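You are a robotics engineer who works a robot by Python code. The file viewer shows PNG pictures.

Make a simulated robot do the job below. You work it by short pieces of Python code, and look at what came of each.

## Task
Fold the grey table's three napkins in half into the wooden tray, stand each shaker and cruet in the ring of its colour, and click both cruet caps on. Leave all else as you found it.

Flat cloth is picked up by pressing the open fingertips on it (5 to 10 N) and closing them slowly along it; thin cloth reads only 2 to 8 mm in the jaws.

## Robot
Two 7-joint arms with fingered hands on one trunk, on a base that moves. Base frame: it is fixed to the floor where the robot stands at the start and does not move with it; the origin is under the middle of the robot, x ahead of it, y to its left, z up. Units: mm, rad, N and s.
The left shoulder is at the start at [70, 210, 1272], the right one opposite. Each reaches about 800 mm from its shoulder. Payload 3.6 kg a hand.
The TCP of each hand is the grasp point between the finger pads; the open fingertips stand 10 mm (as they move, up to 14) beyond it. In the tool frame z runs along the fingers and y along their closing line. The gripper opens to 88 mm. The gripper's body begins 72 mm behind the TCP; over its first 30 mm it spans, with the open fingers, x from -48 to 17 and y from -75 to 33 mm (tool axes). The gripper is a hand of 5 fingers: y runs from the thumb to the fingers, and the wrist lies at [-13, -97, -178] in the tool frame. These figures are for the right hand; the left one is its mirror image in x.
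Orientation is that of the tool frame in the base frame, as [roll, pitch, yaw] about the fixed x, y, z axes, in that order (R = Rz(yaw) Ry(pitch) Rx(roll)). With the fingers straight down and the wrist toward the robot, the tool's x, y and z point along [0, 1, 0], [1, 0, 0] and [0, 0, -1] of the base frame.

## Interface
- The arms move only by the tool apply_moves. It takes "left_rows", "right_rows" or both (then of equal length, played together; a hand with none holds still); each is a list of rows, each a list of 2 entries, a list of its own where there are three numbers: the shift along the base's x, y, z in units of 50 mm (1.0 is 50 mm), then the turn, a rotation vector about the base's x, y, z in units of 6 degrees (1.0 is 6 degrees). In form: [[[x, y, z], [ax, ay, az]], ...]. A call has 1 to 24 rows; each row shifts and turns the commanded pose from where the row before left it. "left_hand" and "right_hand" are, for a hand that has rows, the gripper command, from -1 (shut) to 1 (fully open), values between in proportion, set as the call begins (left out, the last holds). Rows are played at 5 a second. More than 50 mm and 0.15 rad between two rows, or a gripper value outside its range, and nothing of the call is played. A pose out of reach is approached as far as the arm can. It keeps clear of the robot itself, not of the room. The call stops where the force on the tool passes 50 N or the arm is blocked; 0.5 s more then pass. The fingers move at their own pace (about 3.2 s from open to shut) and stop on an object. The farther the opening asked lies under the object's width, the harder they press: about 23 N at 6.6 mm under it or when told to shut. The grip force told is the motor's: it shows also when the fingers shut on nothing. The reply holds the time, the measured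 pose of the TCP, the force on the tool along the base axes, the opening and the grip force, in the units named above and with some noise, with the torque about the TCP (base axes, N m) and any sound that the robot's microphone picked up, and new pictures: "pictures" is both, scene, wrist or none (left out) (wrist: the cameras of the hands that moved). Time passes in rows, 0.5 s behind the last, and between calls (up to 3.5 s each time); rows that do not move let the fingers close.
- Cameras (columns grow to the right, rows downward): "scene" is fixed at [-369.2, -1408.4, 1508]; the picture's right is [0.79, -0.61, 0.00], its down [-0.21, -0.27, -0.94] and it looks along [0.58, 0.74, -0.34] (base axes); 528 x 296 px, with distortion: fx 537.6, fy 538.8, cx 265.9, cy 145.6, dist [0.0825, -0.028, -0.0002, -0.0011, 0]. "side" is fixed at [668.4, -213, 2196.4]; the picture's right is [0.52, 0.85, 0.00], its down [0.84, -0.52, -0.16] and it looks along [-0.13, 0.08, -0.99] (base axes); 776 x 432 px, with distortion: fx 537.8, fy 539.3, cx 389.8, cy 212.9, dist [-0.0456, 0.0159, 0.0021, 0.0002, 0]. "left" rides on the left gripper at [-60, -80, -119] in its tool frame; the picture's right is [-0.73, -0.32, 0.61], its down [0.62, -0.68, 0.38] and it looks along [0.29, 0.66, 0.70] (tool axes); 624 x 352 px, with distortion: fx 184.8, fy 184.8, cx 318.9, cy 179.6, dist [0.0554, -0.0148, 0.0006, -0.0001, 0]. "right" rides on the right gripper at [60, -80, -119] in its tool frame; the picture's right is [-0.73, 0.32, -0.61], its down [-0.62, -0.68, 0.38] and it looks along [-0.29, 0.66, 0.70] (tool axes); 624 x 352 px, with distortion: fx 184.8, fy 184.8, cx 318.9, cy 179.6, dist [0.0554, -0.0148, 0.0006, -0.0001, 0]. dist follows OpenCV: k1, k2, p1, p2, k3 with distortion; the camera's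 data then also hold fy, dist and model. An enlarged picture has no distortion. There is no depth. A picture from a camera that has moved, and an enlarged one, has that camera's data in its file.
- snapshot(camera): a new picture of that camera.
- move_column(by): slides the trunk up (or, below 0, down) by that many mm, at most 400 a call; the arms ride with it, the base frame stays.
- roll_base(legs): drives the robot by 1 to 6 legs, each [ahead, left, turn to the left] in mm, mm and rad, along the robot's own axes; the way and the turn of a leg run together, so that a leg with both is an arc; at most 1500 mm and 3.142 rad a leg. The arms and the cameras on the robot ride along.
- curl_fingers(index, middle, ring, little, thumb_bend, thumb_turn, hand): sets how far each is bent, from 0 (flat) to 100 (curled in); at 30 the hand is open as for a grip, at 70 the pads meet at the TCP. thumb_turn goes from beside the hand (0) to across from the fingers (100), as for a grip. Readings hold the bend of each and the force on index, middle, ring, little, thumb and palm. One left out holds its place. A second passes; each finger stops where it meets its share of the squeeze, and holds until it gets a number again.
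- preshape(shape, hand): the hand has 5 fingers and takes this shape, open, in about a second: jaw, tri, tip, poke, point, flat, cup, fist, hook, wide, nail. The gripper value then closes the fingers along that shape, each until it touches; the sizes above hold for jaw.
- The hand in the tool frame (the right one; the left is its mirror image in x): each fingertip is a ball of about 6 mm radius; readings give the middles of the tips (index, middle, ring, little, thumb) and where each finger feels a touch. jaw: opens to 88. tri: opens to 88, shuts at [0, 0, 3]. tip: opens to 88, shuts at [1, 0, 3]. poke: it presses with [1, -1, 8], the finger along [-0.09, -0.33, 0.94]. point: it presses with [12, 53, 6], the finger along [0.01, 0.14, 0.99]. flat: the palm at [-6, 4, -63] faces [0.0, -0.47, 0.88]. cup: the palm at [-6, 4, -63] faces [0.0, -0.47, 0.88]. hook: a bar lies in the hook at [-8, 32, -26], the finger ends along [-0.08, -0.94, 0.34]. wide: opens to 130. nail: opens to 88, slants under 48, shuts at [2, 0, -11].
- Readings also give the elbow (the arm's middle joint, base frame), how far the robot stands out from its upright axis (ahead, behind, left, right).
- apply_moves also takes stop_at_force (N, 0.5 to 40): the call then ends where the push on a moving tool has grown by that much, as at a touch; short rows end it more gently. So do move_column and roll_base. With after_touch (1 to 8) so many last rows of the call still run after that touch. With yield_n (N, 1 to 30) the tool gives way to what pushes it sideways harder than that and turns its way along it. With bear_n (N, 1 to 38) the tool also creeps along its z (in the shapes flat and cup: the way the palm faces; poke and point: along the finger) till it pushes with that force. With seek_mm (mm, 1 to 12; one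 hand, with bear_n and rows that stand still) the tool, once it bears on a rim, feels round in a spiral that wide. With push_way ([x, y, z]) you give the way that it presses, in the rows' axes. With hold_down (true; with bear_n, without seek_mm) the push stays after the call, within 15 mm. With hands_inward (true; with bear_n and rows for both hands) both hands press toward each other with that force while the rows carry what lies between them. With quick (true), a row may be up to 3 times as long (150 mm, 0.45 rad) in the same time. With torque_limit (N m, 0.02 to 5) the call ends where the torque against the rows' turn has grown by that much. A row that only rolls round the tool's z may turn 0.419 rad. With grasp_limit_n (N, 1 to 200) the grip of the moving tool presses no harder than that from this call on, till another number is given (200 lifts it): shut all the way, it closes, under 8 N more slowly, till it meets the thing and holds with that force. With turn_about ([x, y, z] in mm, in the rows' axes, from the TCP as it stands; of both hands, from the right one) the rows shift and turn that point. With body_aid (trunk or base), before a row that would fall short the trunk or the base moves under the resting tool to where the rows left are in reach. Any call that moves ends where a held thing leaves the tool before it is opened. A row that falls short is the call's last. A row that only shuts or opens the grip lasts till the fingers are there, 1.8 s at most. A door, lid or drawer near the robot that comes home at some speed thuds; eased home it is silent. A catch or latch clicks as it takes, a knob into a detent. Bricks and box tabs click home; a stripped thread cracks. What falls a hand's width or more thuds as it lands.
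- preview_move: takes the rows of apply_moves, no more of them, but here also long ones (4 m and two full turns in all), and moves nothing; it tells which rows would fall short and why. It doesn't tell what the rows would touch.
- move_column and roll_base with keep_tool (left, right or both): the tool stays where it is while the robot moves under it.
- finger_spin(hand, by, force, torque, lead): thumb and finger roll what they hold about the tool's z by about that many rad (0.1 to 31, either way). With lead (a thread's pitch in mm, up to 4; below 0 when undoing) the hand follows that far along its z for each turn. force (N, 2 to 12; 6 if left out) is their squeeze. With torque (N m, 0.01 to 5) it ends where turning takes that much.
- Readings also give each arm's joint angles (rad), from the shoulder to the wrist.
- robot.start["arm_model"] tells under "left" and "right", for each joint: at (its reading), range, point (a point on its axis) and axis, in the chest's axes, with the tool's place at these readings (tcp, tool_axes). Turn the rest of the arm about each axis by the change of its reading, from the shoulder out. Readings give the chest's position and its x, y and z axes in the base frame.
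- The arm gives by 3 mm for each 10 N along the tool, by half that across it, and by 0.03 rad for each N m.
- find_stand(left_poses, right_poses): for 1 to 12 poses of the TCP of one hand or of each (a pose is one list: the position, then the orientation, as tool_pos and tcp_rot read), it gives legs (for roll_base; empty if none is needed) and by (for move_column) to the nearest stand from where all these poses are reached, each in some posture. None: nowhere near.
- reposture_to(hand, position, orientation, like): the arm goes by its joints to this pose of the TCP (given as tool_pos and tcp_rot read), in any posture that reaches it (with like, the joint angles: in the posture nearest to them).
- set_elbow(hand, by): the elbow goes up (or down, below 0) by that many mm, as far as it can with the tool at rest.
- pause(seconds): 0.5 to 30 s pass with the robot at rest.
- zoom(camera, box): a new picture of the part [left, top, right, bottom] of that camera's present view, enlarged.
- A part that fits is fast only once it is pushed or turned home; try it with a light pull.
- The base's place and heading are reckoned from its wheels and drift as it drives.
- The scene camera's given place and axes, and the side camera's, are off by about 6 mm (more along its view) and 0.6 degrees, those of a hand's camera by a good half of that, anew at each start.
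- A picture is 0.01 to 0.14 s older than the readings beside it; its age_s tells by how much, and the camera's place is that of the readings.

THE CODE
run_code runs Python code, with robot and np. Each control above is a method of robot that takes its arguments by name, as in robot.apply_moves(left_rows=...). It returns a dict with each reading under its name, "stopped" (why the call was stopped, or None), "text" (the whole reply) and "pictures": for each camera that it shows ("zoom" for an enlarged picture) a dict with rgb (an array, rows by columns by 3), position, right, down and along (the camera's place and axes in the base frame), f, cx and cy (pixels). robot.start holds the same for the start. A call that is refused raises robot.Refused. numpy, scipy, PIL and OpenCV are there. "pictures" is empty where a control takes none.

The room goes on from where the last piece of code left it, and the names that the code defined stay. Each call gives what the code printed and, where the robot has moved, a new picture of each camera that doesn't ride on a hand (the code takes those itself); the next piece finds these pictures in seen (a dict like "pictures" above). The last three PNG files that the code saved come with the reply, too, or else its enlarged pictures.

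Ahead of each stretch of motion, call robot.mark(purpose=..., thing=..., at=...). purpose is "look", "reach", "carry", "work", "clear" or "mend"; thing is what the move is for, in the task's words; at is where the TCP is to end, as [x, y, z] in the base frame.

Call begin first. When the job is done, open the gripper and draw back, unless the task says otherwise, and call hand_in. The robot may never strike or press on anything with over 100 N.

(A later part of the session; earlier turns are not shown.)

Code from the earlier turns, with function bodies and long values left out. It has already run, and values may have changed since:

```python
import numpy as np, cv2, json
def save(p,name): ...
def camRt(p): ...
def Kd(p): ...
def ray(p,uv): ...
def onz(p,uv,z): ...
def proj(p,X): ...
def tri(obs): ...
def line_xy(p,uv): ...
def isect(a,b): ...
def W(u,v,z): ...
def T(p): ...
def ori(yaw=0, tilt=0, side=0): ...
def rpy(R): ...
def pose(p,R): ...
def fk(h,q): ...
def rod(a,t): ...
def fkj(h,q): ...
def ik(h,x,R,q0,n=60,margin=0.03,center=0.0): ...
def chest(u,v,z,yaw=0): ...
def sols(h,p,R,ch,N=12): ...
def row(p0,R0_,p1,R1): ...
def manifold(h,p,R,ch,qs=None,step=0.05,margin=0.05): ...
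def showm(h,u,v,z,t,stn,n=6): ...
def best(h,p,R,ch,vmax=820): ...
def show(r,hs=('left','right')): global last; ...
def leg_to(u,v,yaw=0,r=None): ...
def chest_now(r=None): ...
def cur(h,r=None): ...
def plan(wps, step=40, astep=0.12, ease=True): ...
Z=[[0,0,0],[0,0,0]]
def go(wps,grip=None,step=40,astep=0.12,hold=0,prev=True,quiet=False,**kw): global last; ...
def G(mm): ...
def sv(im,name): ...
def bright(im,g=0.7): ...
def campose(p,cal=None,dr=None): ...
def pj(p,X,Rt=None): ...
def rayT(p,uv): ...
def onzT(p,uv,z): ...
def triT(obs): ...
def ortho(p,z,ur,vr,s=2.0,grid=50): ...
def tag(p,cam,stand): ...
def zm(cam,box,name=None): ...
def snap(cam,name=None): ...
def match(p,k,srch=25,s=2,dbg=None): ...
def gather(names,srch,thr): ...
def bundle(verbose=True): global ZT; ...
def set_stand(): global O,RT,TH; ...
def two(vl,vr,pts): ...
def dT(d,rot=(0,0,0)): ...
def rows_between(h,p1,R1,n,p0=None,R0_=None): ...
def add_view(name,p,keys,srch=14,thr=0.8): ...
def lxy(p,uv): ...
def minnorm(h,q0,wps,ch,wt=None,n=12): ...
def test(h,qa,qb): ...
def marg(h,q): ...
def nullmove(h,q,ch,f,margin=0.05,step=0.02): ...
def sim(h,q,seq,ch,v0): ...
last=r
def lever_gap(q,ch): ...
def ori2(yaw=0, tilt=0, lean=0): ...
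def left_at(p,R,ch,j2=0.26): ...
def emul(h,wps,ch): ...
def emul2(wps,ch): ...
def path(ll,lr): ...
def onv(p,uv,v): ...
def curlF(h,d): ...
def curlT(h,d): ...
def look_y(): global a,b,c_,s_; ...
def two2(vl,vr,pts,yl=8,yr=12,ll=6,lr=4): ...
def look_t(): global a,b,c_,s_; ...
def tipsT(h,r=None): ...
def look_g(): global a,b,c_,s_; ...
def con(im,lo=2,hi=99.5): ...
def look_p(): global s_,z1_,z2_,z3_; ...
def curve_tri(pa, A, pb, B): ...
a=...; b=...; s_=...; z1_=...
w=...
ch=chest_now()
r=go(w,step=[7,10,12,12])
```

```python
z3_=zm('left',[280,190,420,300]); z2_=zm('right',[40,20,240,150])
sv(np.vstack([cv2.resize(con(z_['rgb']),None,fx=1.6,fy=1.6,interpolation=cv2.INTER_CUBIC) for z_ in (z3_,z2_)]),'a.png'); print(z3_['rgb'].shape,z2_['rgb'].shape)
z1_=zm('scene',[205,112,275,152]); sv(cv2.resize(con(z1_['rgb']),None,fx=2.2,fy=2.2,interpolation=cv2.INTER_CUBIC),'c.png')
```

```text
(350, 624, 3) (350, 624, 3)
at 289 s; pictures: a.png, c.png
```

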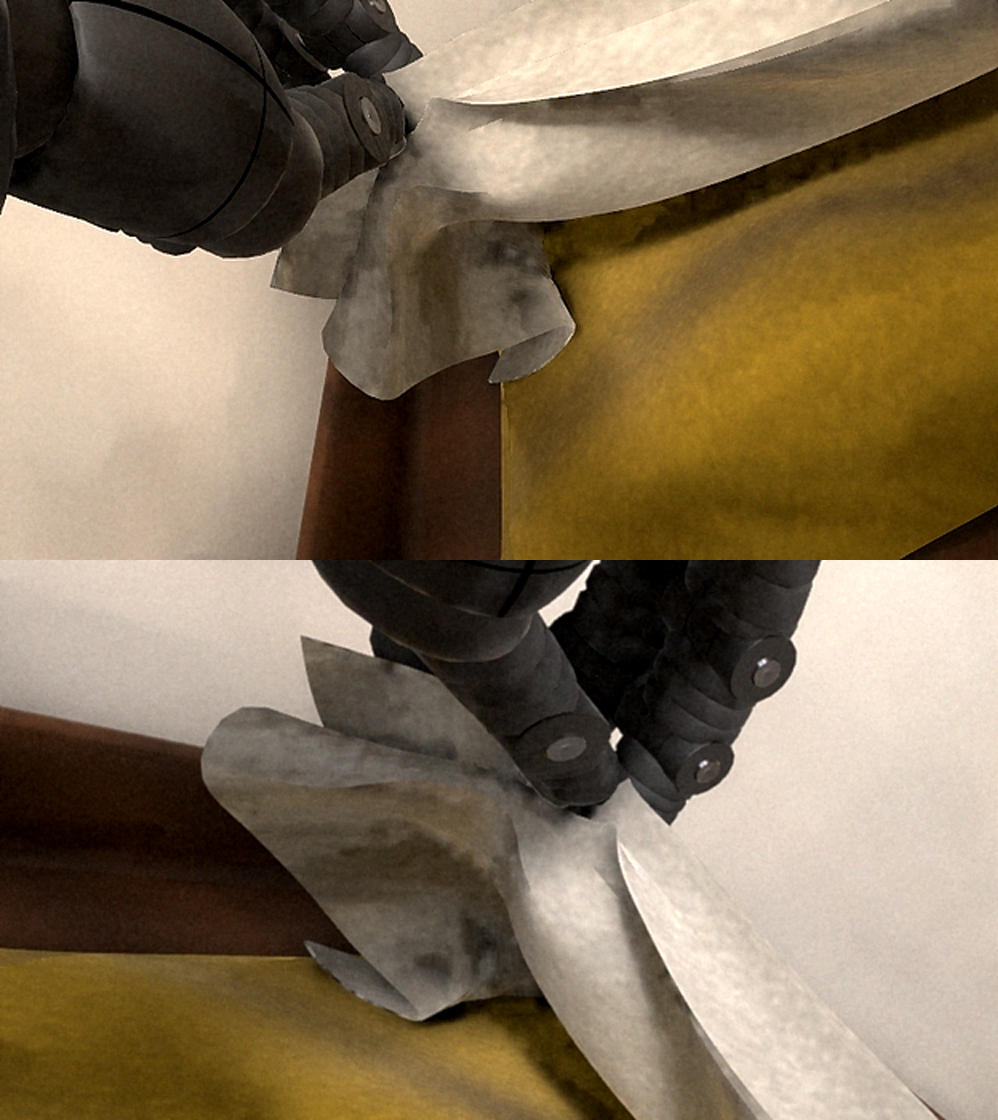

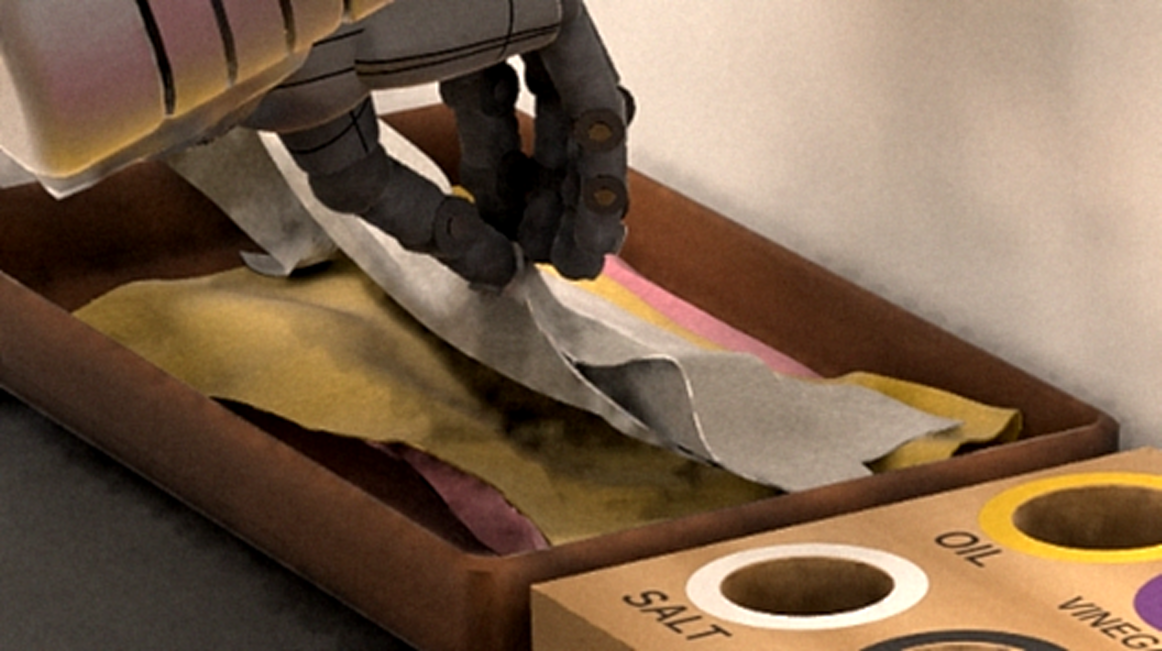

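```python
robot.mark(purpose='mend',thing='grey napkin',at=list(map(float,W(330,817,912))))
r=go({'left':[(W(330,817,912),ori2(6,38,3))],'right':[(W(316,662,880),ori2(8,30,2))]},step=9)
look_t()
```

```text
stopped: None t 291.0
left T [330.3  816.69 911.7 ] rot [2.477, -0.047, 1.59] F [-0.5, -2.7, -2.3] open 0.0 grip 22.9 ff [0.0, 0.0, 0.1, 0.0, 0.0, 0.0] elbow [-136.  741. 1062.] q [0.199, 0.19, -0.265, 1.285, 0.485, -0.126, -0.307]
right T [316.11 661.71 879.8 ] rot [2.619, -0.033, 1.611] F [-1.5, -1.4, -1.7] open 0.0 grip 22.7 ff [0.0, 0.1, 0.0, 0.1, 0.0, 0.0] elbow [  75.  350. 1079.] q [0.424, -0.012, -1.101, 1.112, -0.85, -1.126, 1.681]
base [186.2, -4.5, 0.263] chest [-182.94  442.71 1352.8 ]
left joints allow a turn about the tool's z of: [5.236, -0.349] | right joints allow a turn about the tool's z of: [0.175, -1.92] | stops so far: 1
at 292 s; pictures: scene, side, c.png, b.png, a.png
```

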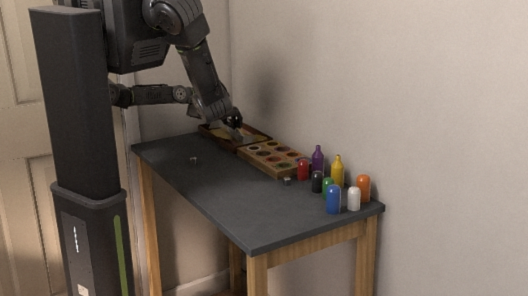

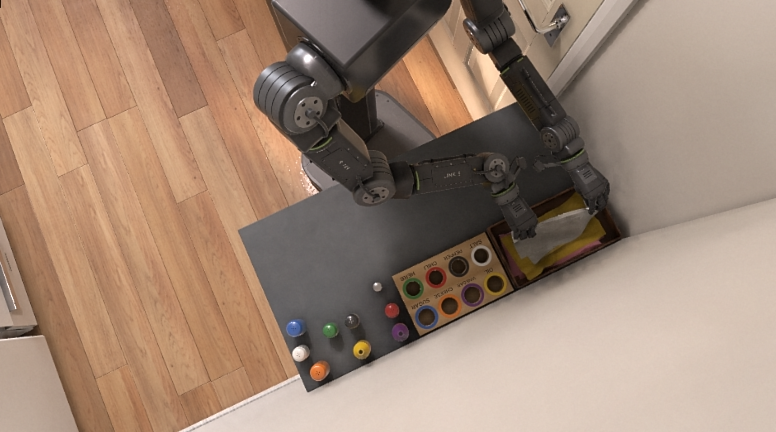

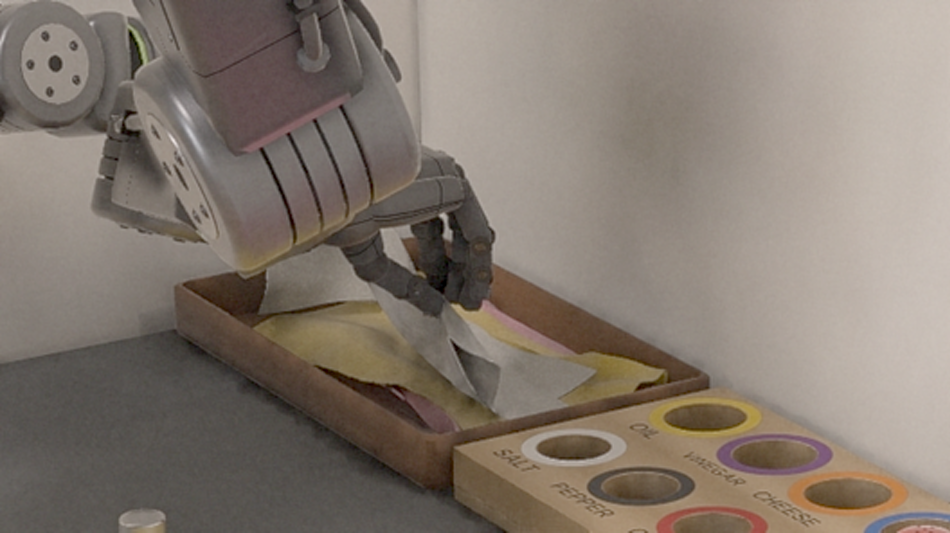

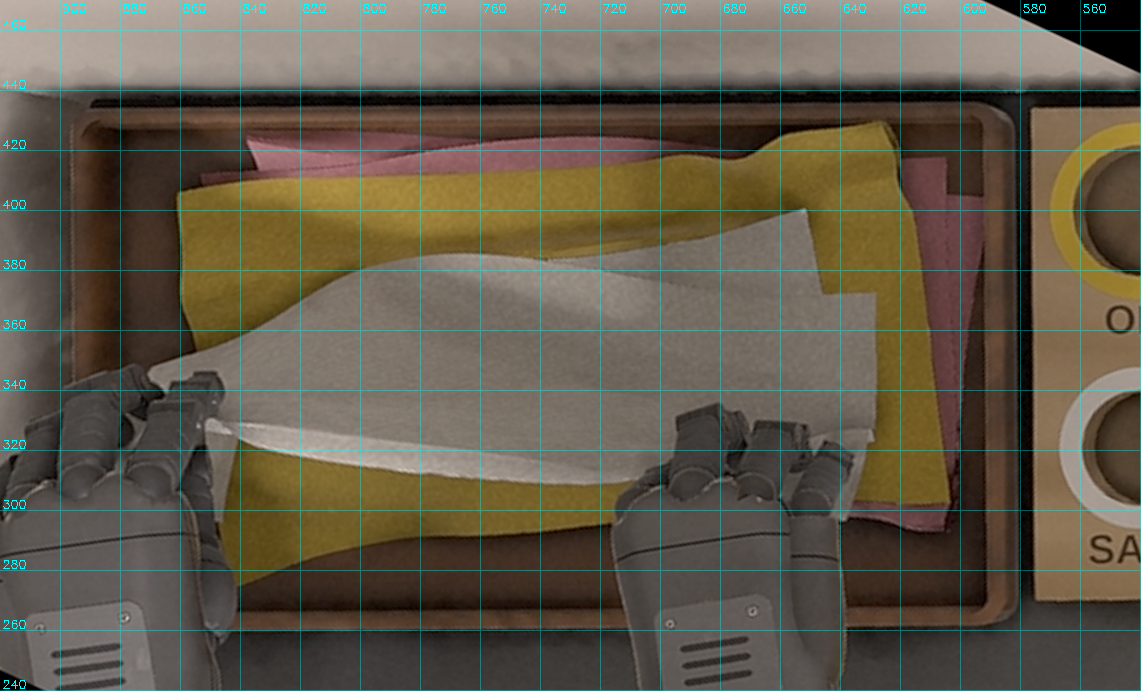

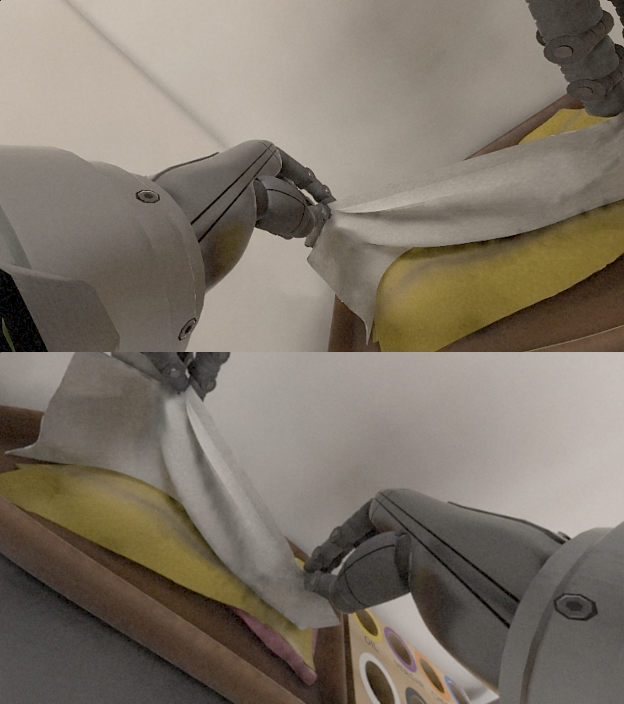

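```python
ch=chest_now(); c2=(ch[0]+np.array([0,0,45]),ch[1])
w={'left':[(W(255,817,908),ori2(8,34,5)),(W(190,818,888),ori2(9,27,6)),(W(135,819,862),ori2(9,20,6)),(W(102,820,836),ori2(8,12,6))],
   'right':[(W(248,661,893),ori2(10,30,2)),(W(186,660,884),ori2(11,26,3)),(W(130,659,862),ori2(11,20,3)),(W(96,659,836),ori2(10,12,3))]}
for c in (ch,c2):
    print(emul2({h:[cur(h)]+w[h] for h in w},c))
    for q,e,err in minnorm('left',last['left_joint angles'],[cur('left')]+w['left'],c): print(q.round(2),e.round(),round(lever_gap(q,c)))
    for q,e,err in minnorm('right',last['right_joint angles'],[cur('right')]+w['right'],c): print('  R',q.round(2),e.round())
```

```text
ok
[ 0.2   0.19 -0.27  1.27  0.49 -0.12 -0.31] [-134.  743. 1062.] 100
[-0.05  0.14 -0.1   1.58  0.36 -0.28 -0.32] [-200.  705. 1047.] 113
[-0.21  0.14 -0.03  1.73  0.31 -0.4  -0.31] [-246.  689. 1049.] 106
[-0.33  0.18  0.    1.79  0.33 -0.47 -0.3 ] [-282.  689. 1057.] 92
[-0.36  0.21  0.01  1.78  0.33 -0.57 -0.3 ] [-293.  696. 1061.] 83
  R [ 0.43 -0.01 -1.1   1.1  -0.85 -1.12  1.68] [  76.  352. 1080.]
  R [ 0.31  0.03 -1.16  1.33 -0.89 -1.25  1.61] [  47.  329. 1064.]
  R [ 0.21  0.02 -1.21  1.43 -0.9  -1.31  1.59] [  20.  320. 1055.]
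  R [ 0.13 -0.01 -1.24  1.42 -0.88 -1.35  1.59] [  -8.  321. 1051.]
  R [ 0.09 -0.06 -1.22  1.38 -0.8  -1.34  1.59] [ -25.  329. 1051.]
ok
[ 0.28  0.22 -0.42  1.04  0.55  0.08 -0.26] [-117.  757. 1115.] 101
[-0.01  0.17 -0.17  1.38  0.44 -0.11 -0.36] [-191.  717. 1094.] 108
[-0.18  0.15 -0.07  1.54  0.38 -0.24 -0.37] [-238.  696. 1094.] 104
[-0.28  0.19 -0.04  1.6   0.38 -0.32 -0.36] [-271.  695. 1100.] 90
[-0.31  0.21 -0.03  1.59  0.37 -0.42 -0.36] [-280.  699. 1103.] 82
  R [ 0.45 -0.09 -1.14  0.82 -0.93 -1.03  1.88] [  70.  378. 1131.]
  R [ 0.32 -0.03 -1.18  1.11 -0.96 -1.17  1.77] [  42.  345. 1111.]
  R [ 0.22 -0.02 -1.22  1.22 -0.95 -1.22  1.74] [  15.  333. 1101.]
  R [ 0.14 -0.06 -1.25  1.21 -0.92 -1.25  1.74] [ -12.  335. 1098.]
  R [ 0.1  -0.1  -1.22  1.16 -0.84 -1.23  1.72] [ -27.  343. 1098.]
at 292 s; pictures: scene, side
```

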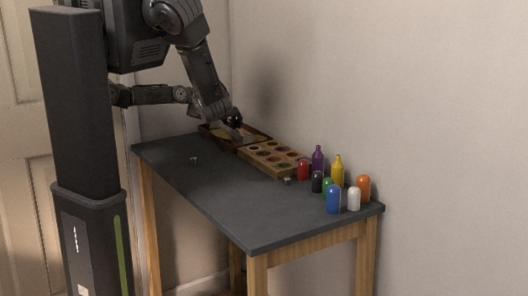

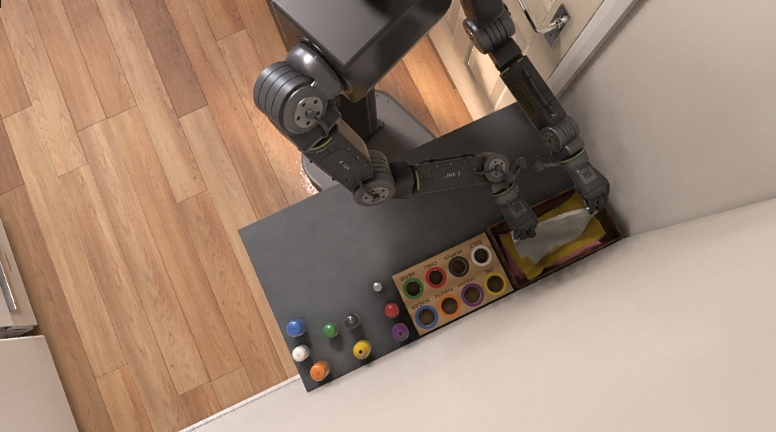

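```python
robot.mark(purpose='mend',thing='grey napkin',at=list(map(float,W(135,819,862))))
r=robot.move_column(by=40,keep_tool='both'); show(r)
r=go({h:w[h][:3] for h in w},step=16)
print(lever_gap(np.array(last['left_joint angles']),chest_now()))
def look_g2():
    global s_,z1_,a,b
    s_=zm('side',[430,70,640,280]); sv(ortho(s_,805,(0,450),(560,920),2.2,grid=20),'b.png')
    z1_=zm('scene',[140,108,260,175]); sv(cv2.resize(con(z1_['rgb']),None,fx=2.2,fy=2.2,interpolation=cv2.INTER_CUBIC),'c.png')
    a=snap('left'); b=snap('right'); sv(np.vstack([cv2.resize(bright(x['rgb'],.55),None,fx=1.5,fy=1.5,interpolation=cv2.INTER_CUBIC) for x in (a,b)]),'a.png')
look_g2()
```

```text
stopped: None t 293.1
left T [330.15 817.17 911.7 ] rot [2.477, -0.048, 1.591] F [-0.2, -2.9, -2.3] open 0.0 grip 22.5 ff [0.0, 0.0, 0.1, 0.0, 0.0, 0.0] elbow [-123.  752. 1107.] q [0.258, 0.222, -0.389, 1.091, 0.538, 0.044, -0.272]
right T [315.8  662.58 879.1 ] rot [2.619, -0.033, 1.609] F [-1.0, -2.0, -2.3] open 0.0 grip 22.8 ff [0.1, 0.0, 0.0, 0.1, 0.1, 0.1] elbow [  70.  371. 1123.] q [0.447, -0.082, -1.138, 0.873, -0.918, -1.049, 1.852]
base [186.2, -4.5, 0.263] chest [-182.96  442.91 1391.2 ]
stops so far: 1
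stopped: None t 296.5
left T [134.76 818.72 862.1 ] rot [2.791, -0.097, 1.648] F [0.0, -2.2, -0.8] open 0.0 grip 22.6 ff [0.0, 0.0, 0.1, 0.0, 0.1, 0.0] elbow [-275.  695. 1095.] q [-0.291, 0.195, -0.038, 1.627, 0.368, -0.332, -0.332]
right T [129.77 658.17 863.2 ] rot [2.79, -0.047, 1.665] F [-0.5, -1.4, -1.2] open 0.0 grip 23.2 ff [0.0, 0.0, 0.1, 0.0, 0.0, 0.0] elbow [   6.  332. 1094.] q [0.202, -0.031, -1.344, 1.248, -0.834, -1.325, 1.759]
base [186.2, -4.5, 0.263] chest [-184.63  442.51 1392.  ]
left joints allow a turn about the tool's z of: [0.698, -0.349] | right joints allow a turn about the tool's z of: [0.175, -2.269] | stops so far: 1
88.49227312090075
at 296 s; pictures: scene, side, b.png, c.png, a.png
```

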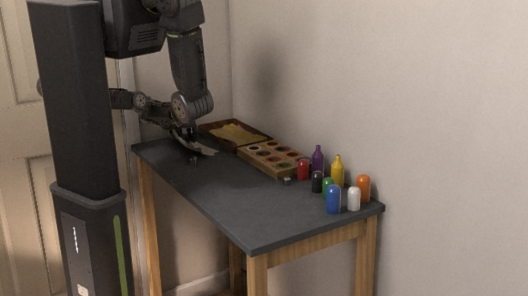

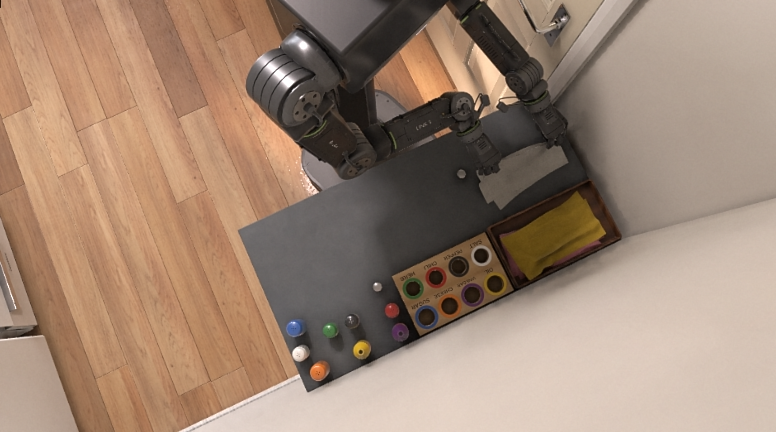

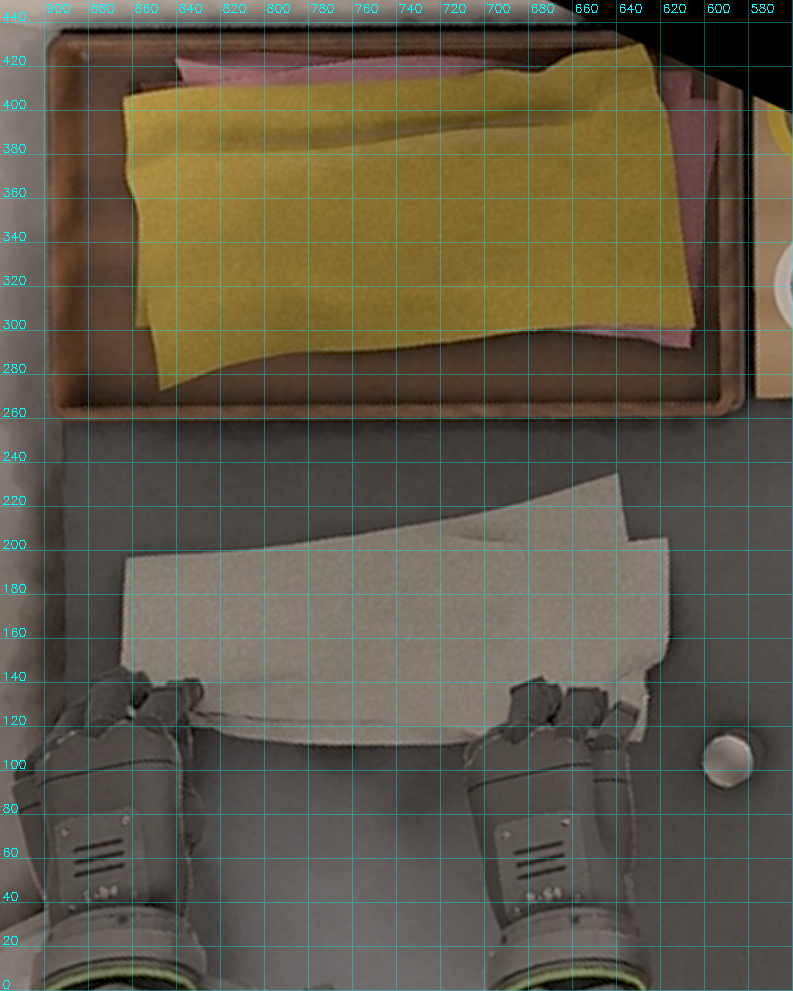

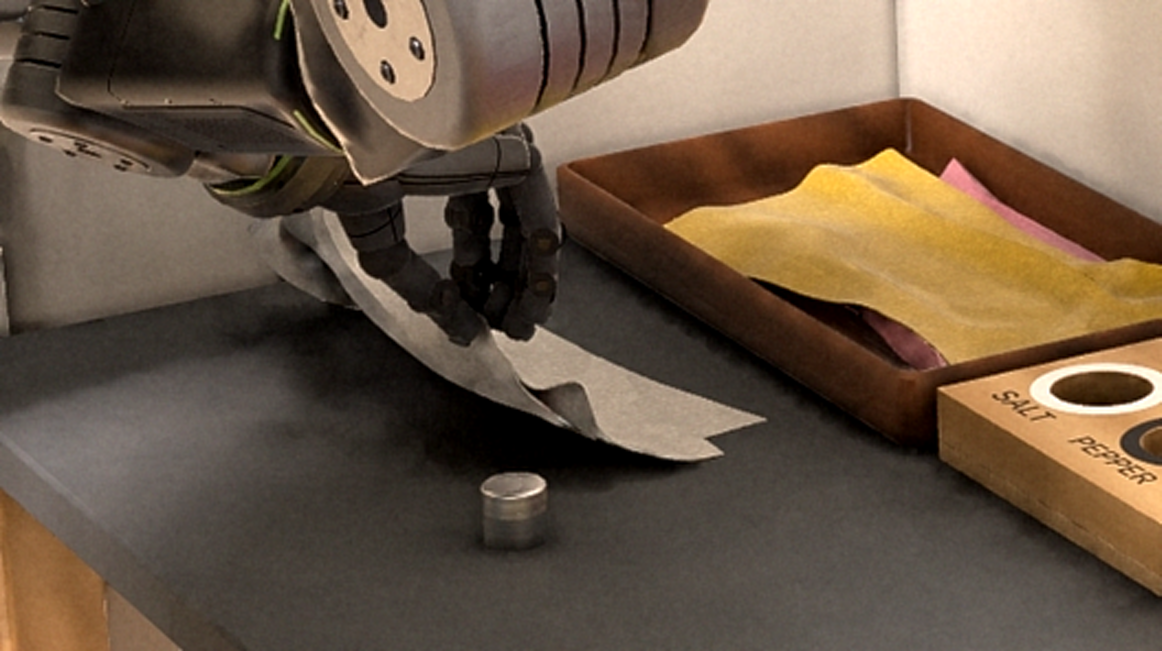

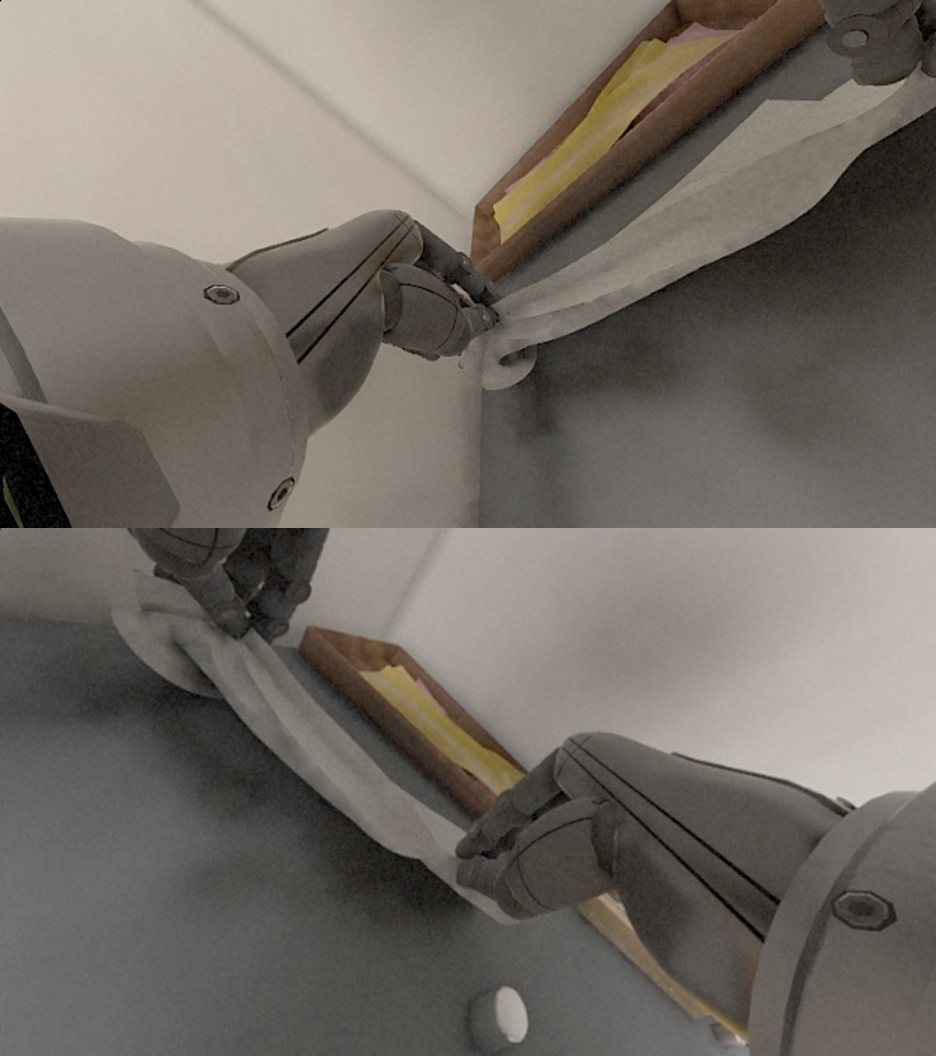

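```python
robot.mark(purpose='mend',thing='grey napkin',at=list(map(float,W(133,660,826))))
w={'left':[(W(120,819,845),ori2(7,16,6)),(W(110,819,826),ori2(5,12,6))],'right':[(W(126,659,843),ori2(9,18,3)),(W(134,661,826),ori2(6,16,3))]}
r=go(w,step=7,stop_at_force=6)
look_g2()
```

```text
stopped: None t 299.4
left T [109.73 819.23 826.2 ] rot [2.928, -0.102, 1.565] F [0.1, -1.9, -0.1] open 0.0 grip 23.1 ff [0.0, 0.1, 0.0, 0.0, 0.1, 0.1] elbow [-276.  719. 1100.] q [-0.274, 0.279, -0.101, 1.545, 0.419, -0.387, -0.344]
right T [133.45 661.11 827.8 ] rot [2.857, -0.047, 1.581] F [-1.1, -0.9, -0.9] open 0.0 grip 22.8 ff [0.1, 0.0, 0.0, 0.0, 0.0, 0.0] elbow [  36.  369. 1112.] q [0.374, -0.108, -1.58, 1.021, -0.548, -1.37, 1.997]
base [186.2, -4.5, 0.263] chest [-184.66  442.81 1392.6 ]
left joints allow a turn about the tool's z of: [4.712, -0.349] | right joints allow a turn about the tool's z of: [0.0, -2.094] | stops so far: 1
at 299 s; pictures: scene, side, b.png, c.png, a.png
```

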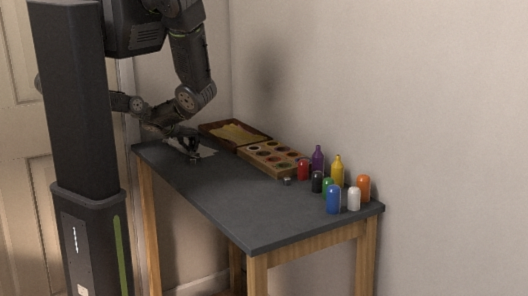

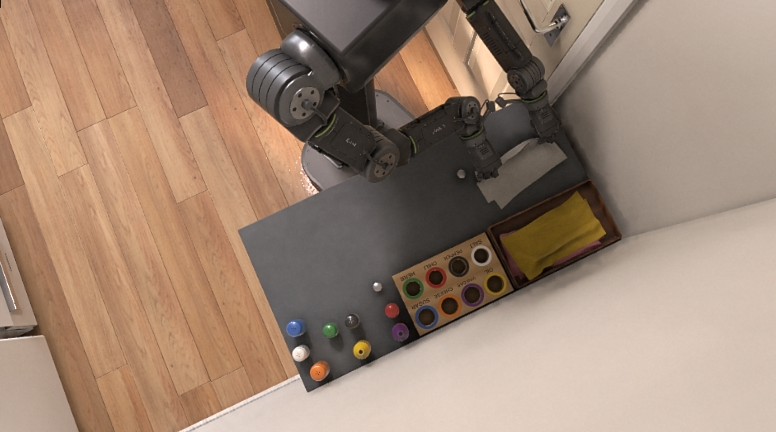

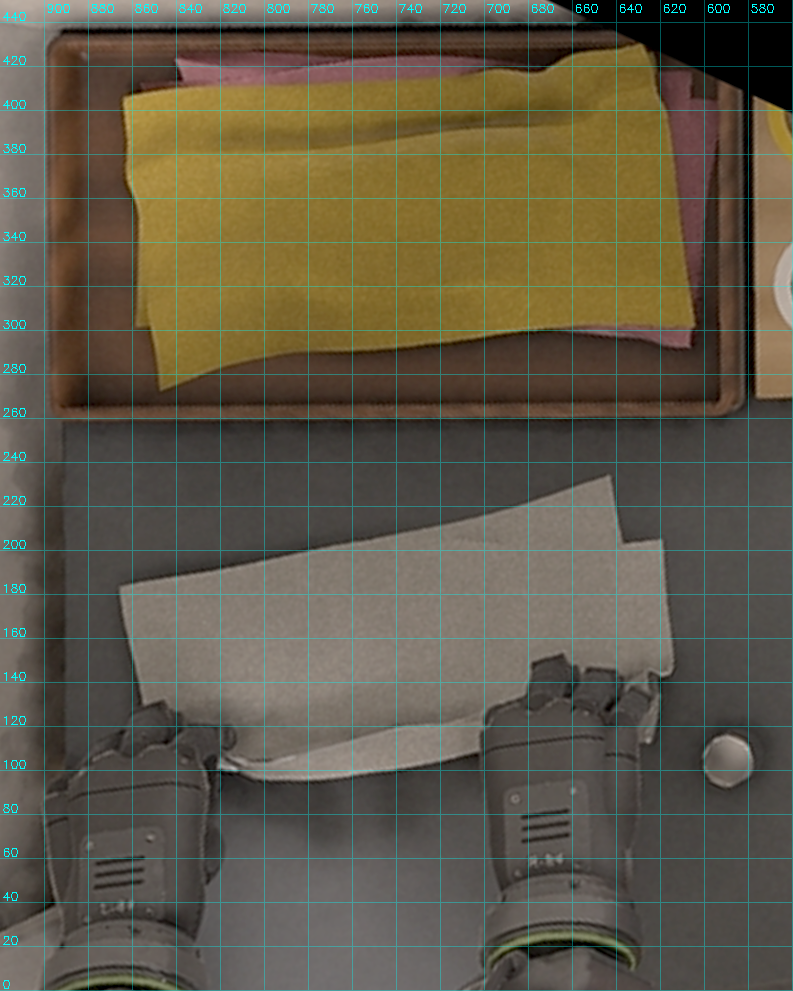

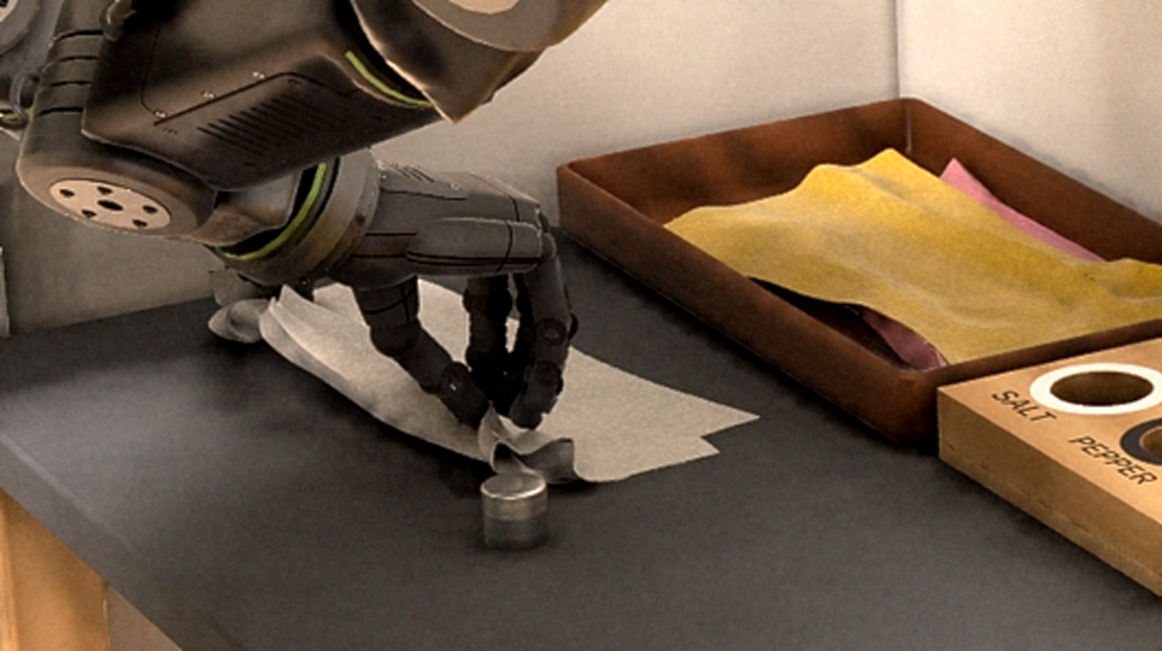

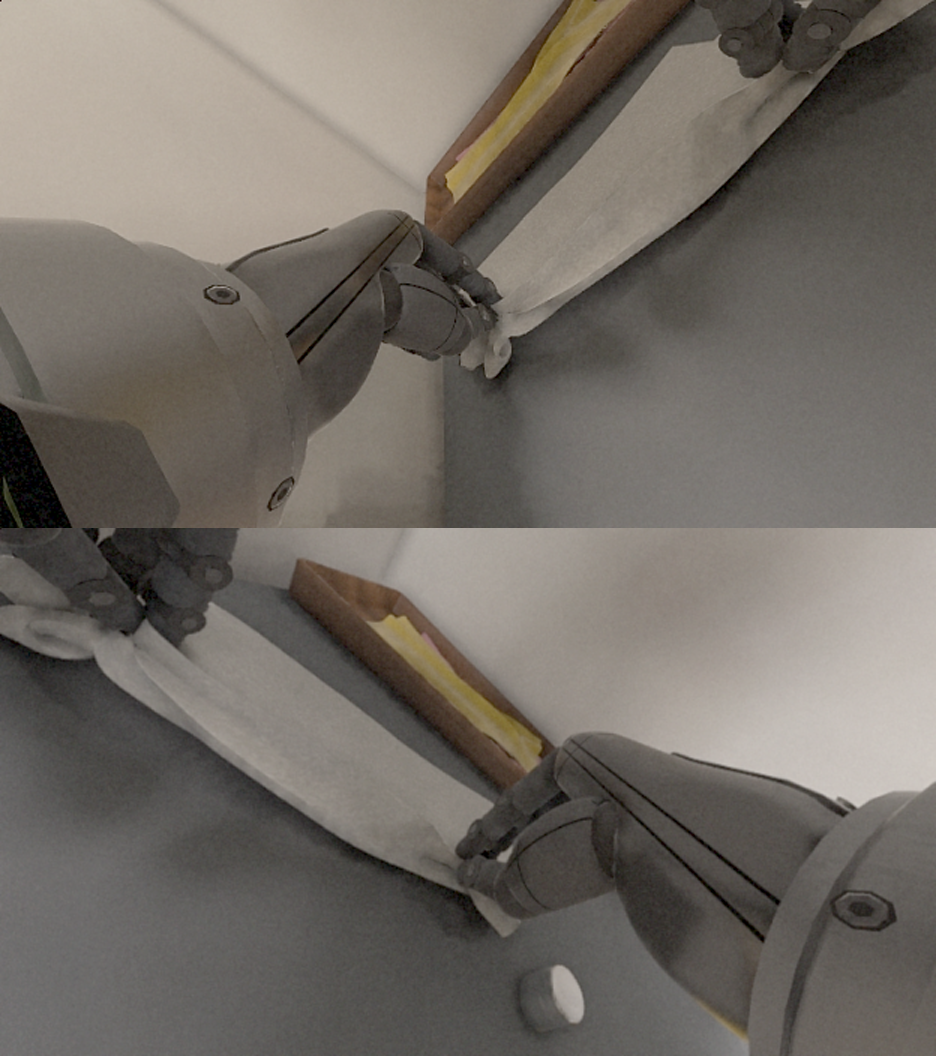

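```python
robot.mark(purpose='mend',thing='grey napkin',at=list(map(float,W(140,662,858))))
r=robot.apply_moves(left_rows=[Z,Z,Z],right_rows=[Z,Z,Z],left_hand=G(26),right_hand=G(26))
w={'left':[(W(108,819,842),ori2(5,12,6)),(W(100,819,862),ori2(5,12,6))],'right':[(W(134,661,842),ori2(7,16,3)),(W(140,662,858),ori2(9,16,3))]}
last=r
r=go(w,step=10)
look_g2()
```

```text
stopped: None t 302.3
left T [ 99.52 818.75 862.1 ] rot [2.936, -0.106, 1.565] F [-0.1, -1.5, -1.2] open 28.2 grip 0.0 ff [0.1, 0.0, 0.1, 0.0, 0.1, 0.0] elbow [-295.  708. 1104.] q [-0.347, 0.265, -0.031, 1.728, 0.396, -0.52, -0.342]
right T [140.25 661.5  858.2 ] rot [2.865, -0.054, 1.624] F [-1.2, -1.0, -1.3] open 27.1 grip 0.0 ff [0.0, 0.0, 0.0, 0.0, 0.0, 0.0] elbow [  44.  346. 1106.] q [0.353, -0.026, -1.485, 1.225, -0.583, -1.391, 1.843]
base [186.2, -4.5, 0.263] chest [-184.83  442.49 1392.2 ]
left joints allow a turn about the tool's z of: [4.712, -0.349] | right joints allow a turn about the tool's z of: [0.175, -2.094] | stops so far: 1
at 302 s; pictures: scene, side, b.png, c.png, a.png
```

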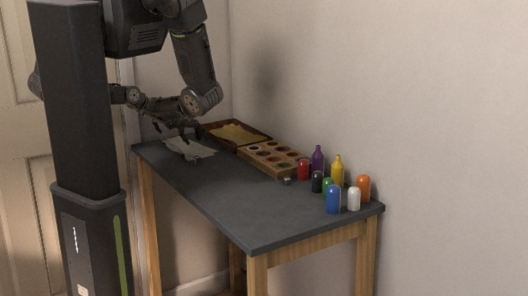

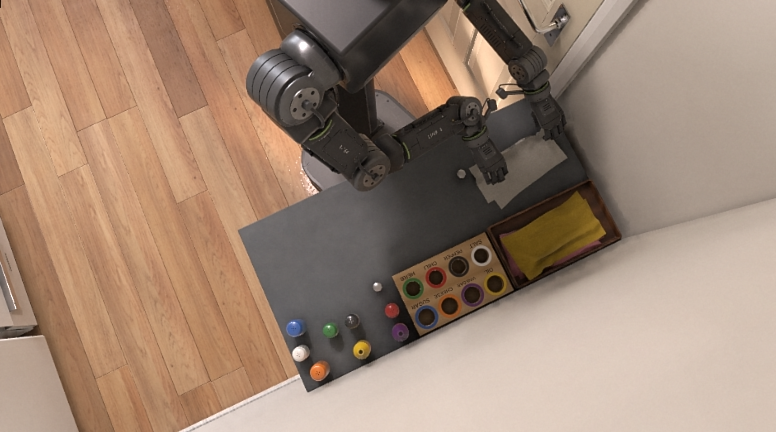

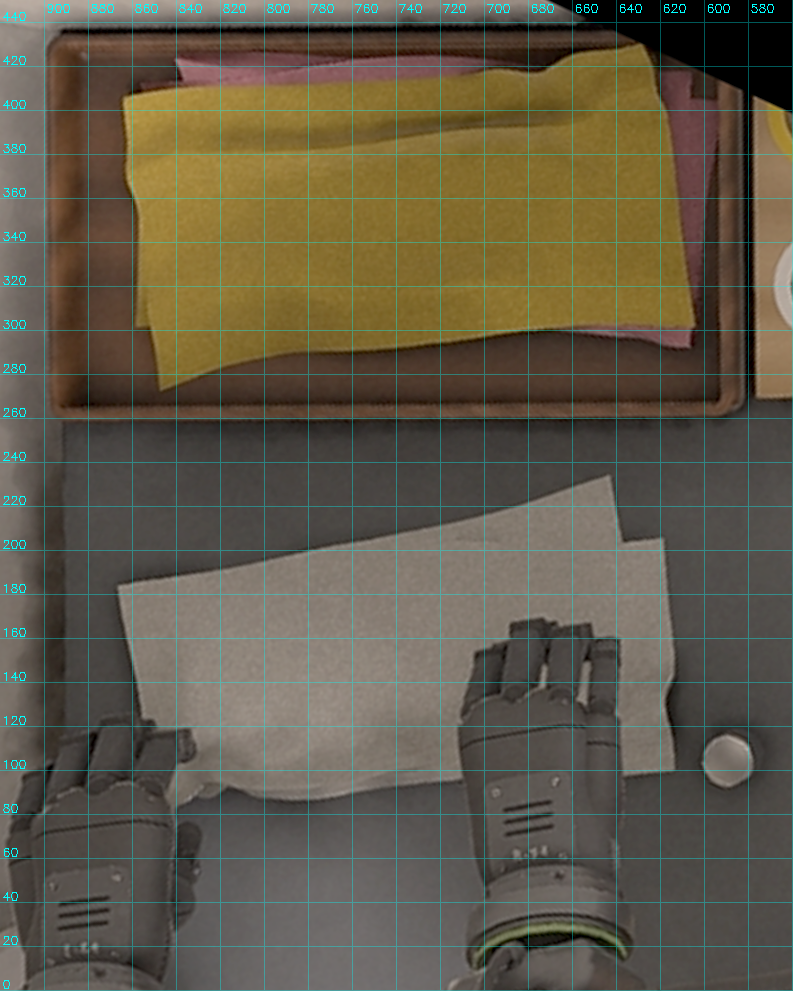

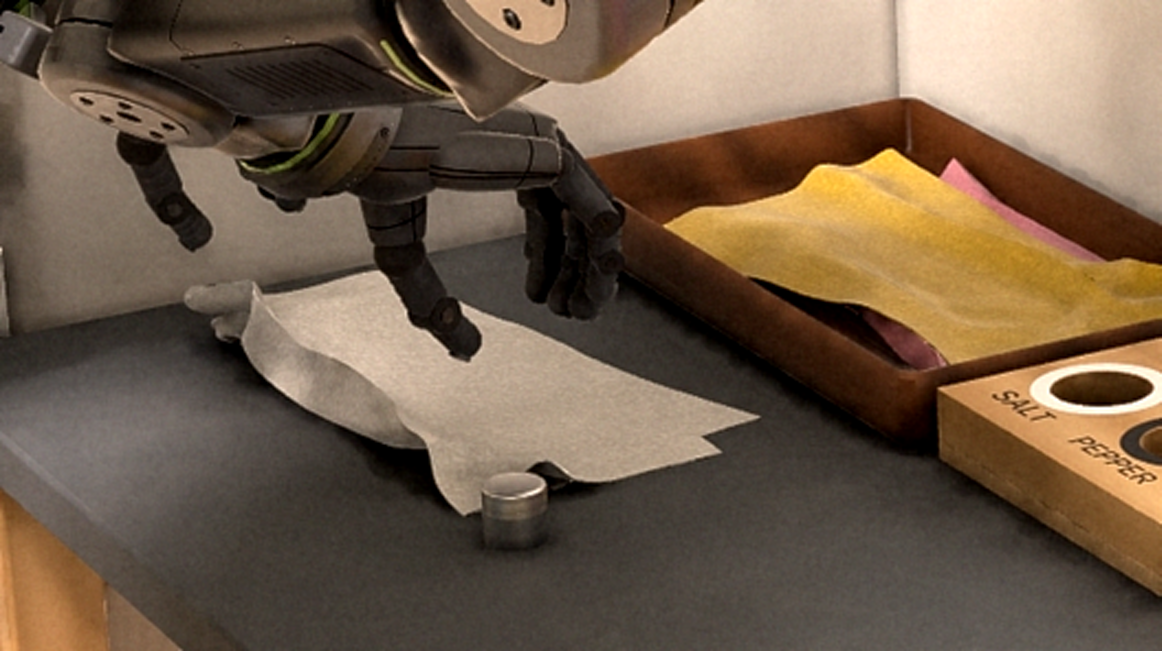

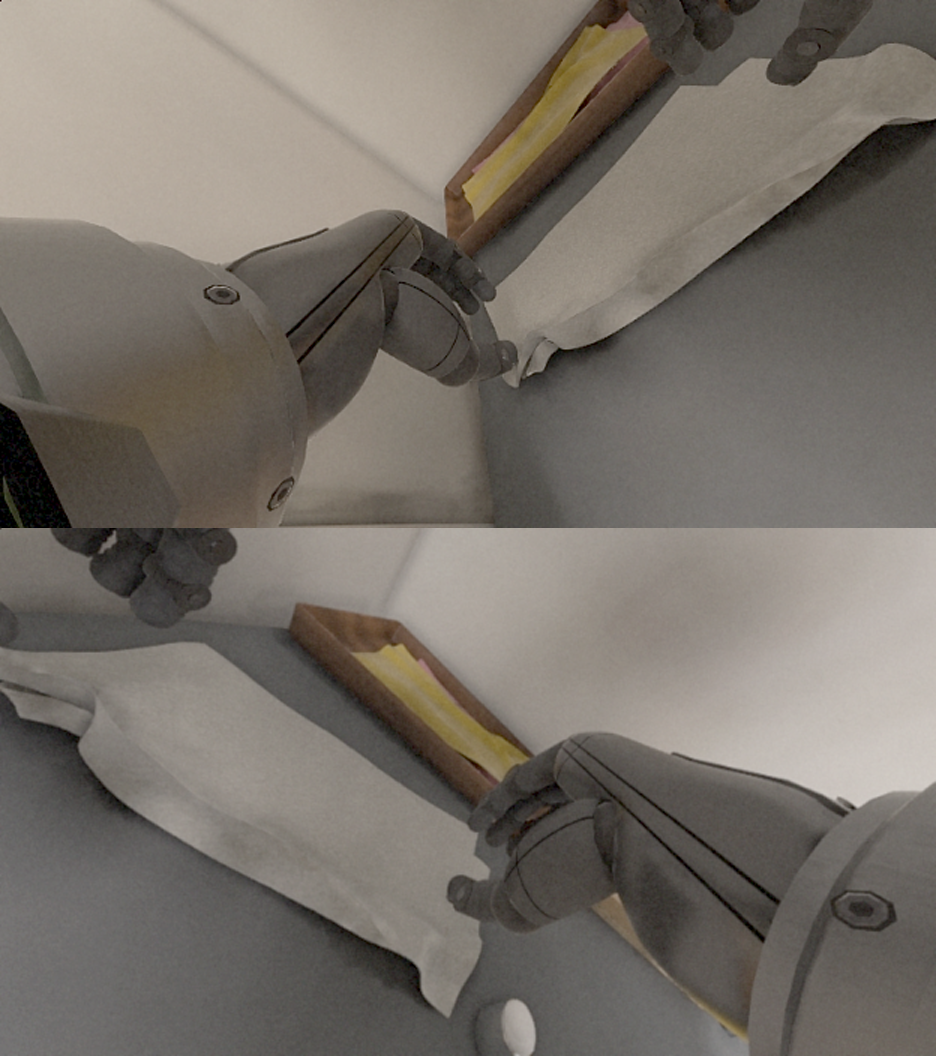

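```python
robot.mark(purpose='mend',thing='grey napkin',at=list(map(float,W(194,668,812))))
r=go({'right':[(W(160,657,838),ori2(8,8,2)),(W(166,656,815),ori2(8,0,1))]},grip=G(8),step=9,quiet=True)
r=robot.apply_moves(right_rows=[Z]*3,bear_n=4); show(r,['right']); print(tipsT('right'))
r=robot.apply_moves(right_rows=[dT([28/7,12/7,0])]*7,bear_n=4); show(r,['right'])
look_g2()
```

```text
stopped: None t 305.1
right T [165.89 656.63 811.6 ] rot [3.14, -0.019, 1.599] F [0.1, 0.4, 0.8] open 7.7 grip 0.1 ff [0.0, 0.1, 0.0, 0.0, 0.1, 0.0] elbow [  66.  363. 1120.] q [0.443, -0.054, -1.415, 1.033, -0.236, -1.192, 1.728]
base [186.2, -4.5, 0.263] chest [-184.34  442.65 1392.7 ]
right joints allow a turn about the tool's z of: [0.0, -1.745] | stops so far: 1
[[175.71 663.48 808.02]
 [178.06 648.64 808.83]
 [179.17 635.43 810.58]
 [183.55 622.53 820.73]
 [155.65 655.5  808.79]]
stopped: None t 307.2
right T [192.55 668.89 811.  ] rot [-3.14, -0.021, 1.599] F [-2.0, -0.6, 5.2] open 6.4 grip 0.1 ff [0.0, 0.0, 0.0, 0.1, 0.0, 0.1] elbow [  72.  383. 1129.] q [0.49, -0.108, -1.381, 0.901, -0.204, -1.11, 1.693]
base [186.2, -4.5, 0.263] chest [-185.29  442.14 1392.7 ]
right joints allow a turn about the tool's z of: [0.0, -1.571] | stops so far: 1
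at 307 s; pictures: scene, side, b.png, c.png, a.png
```

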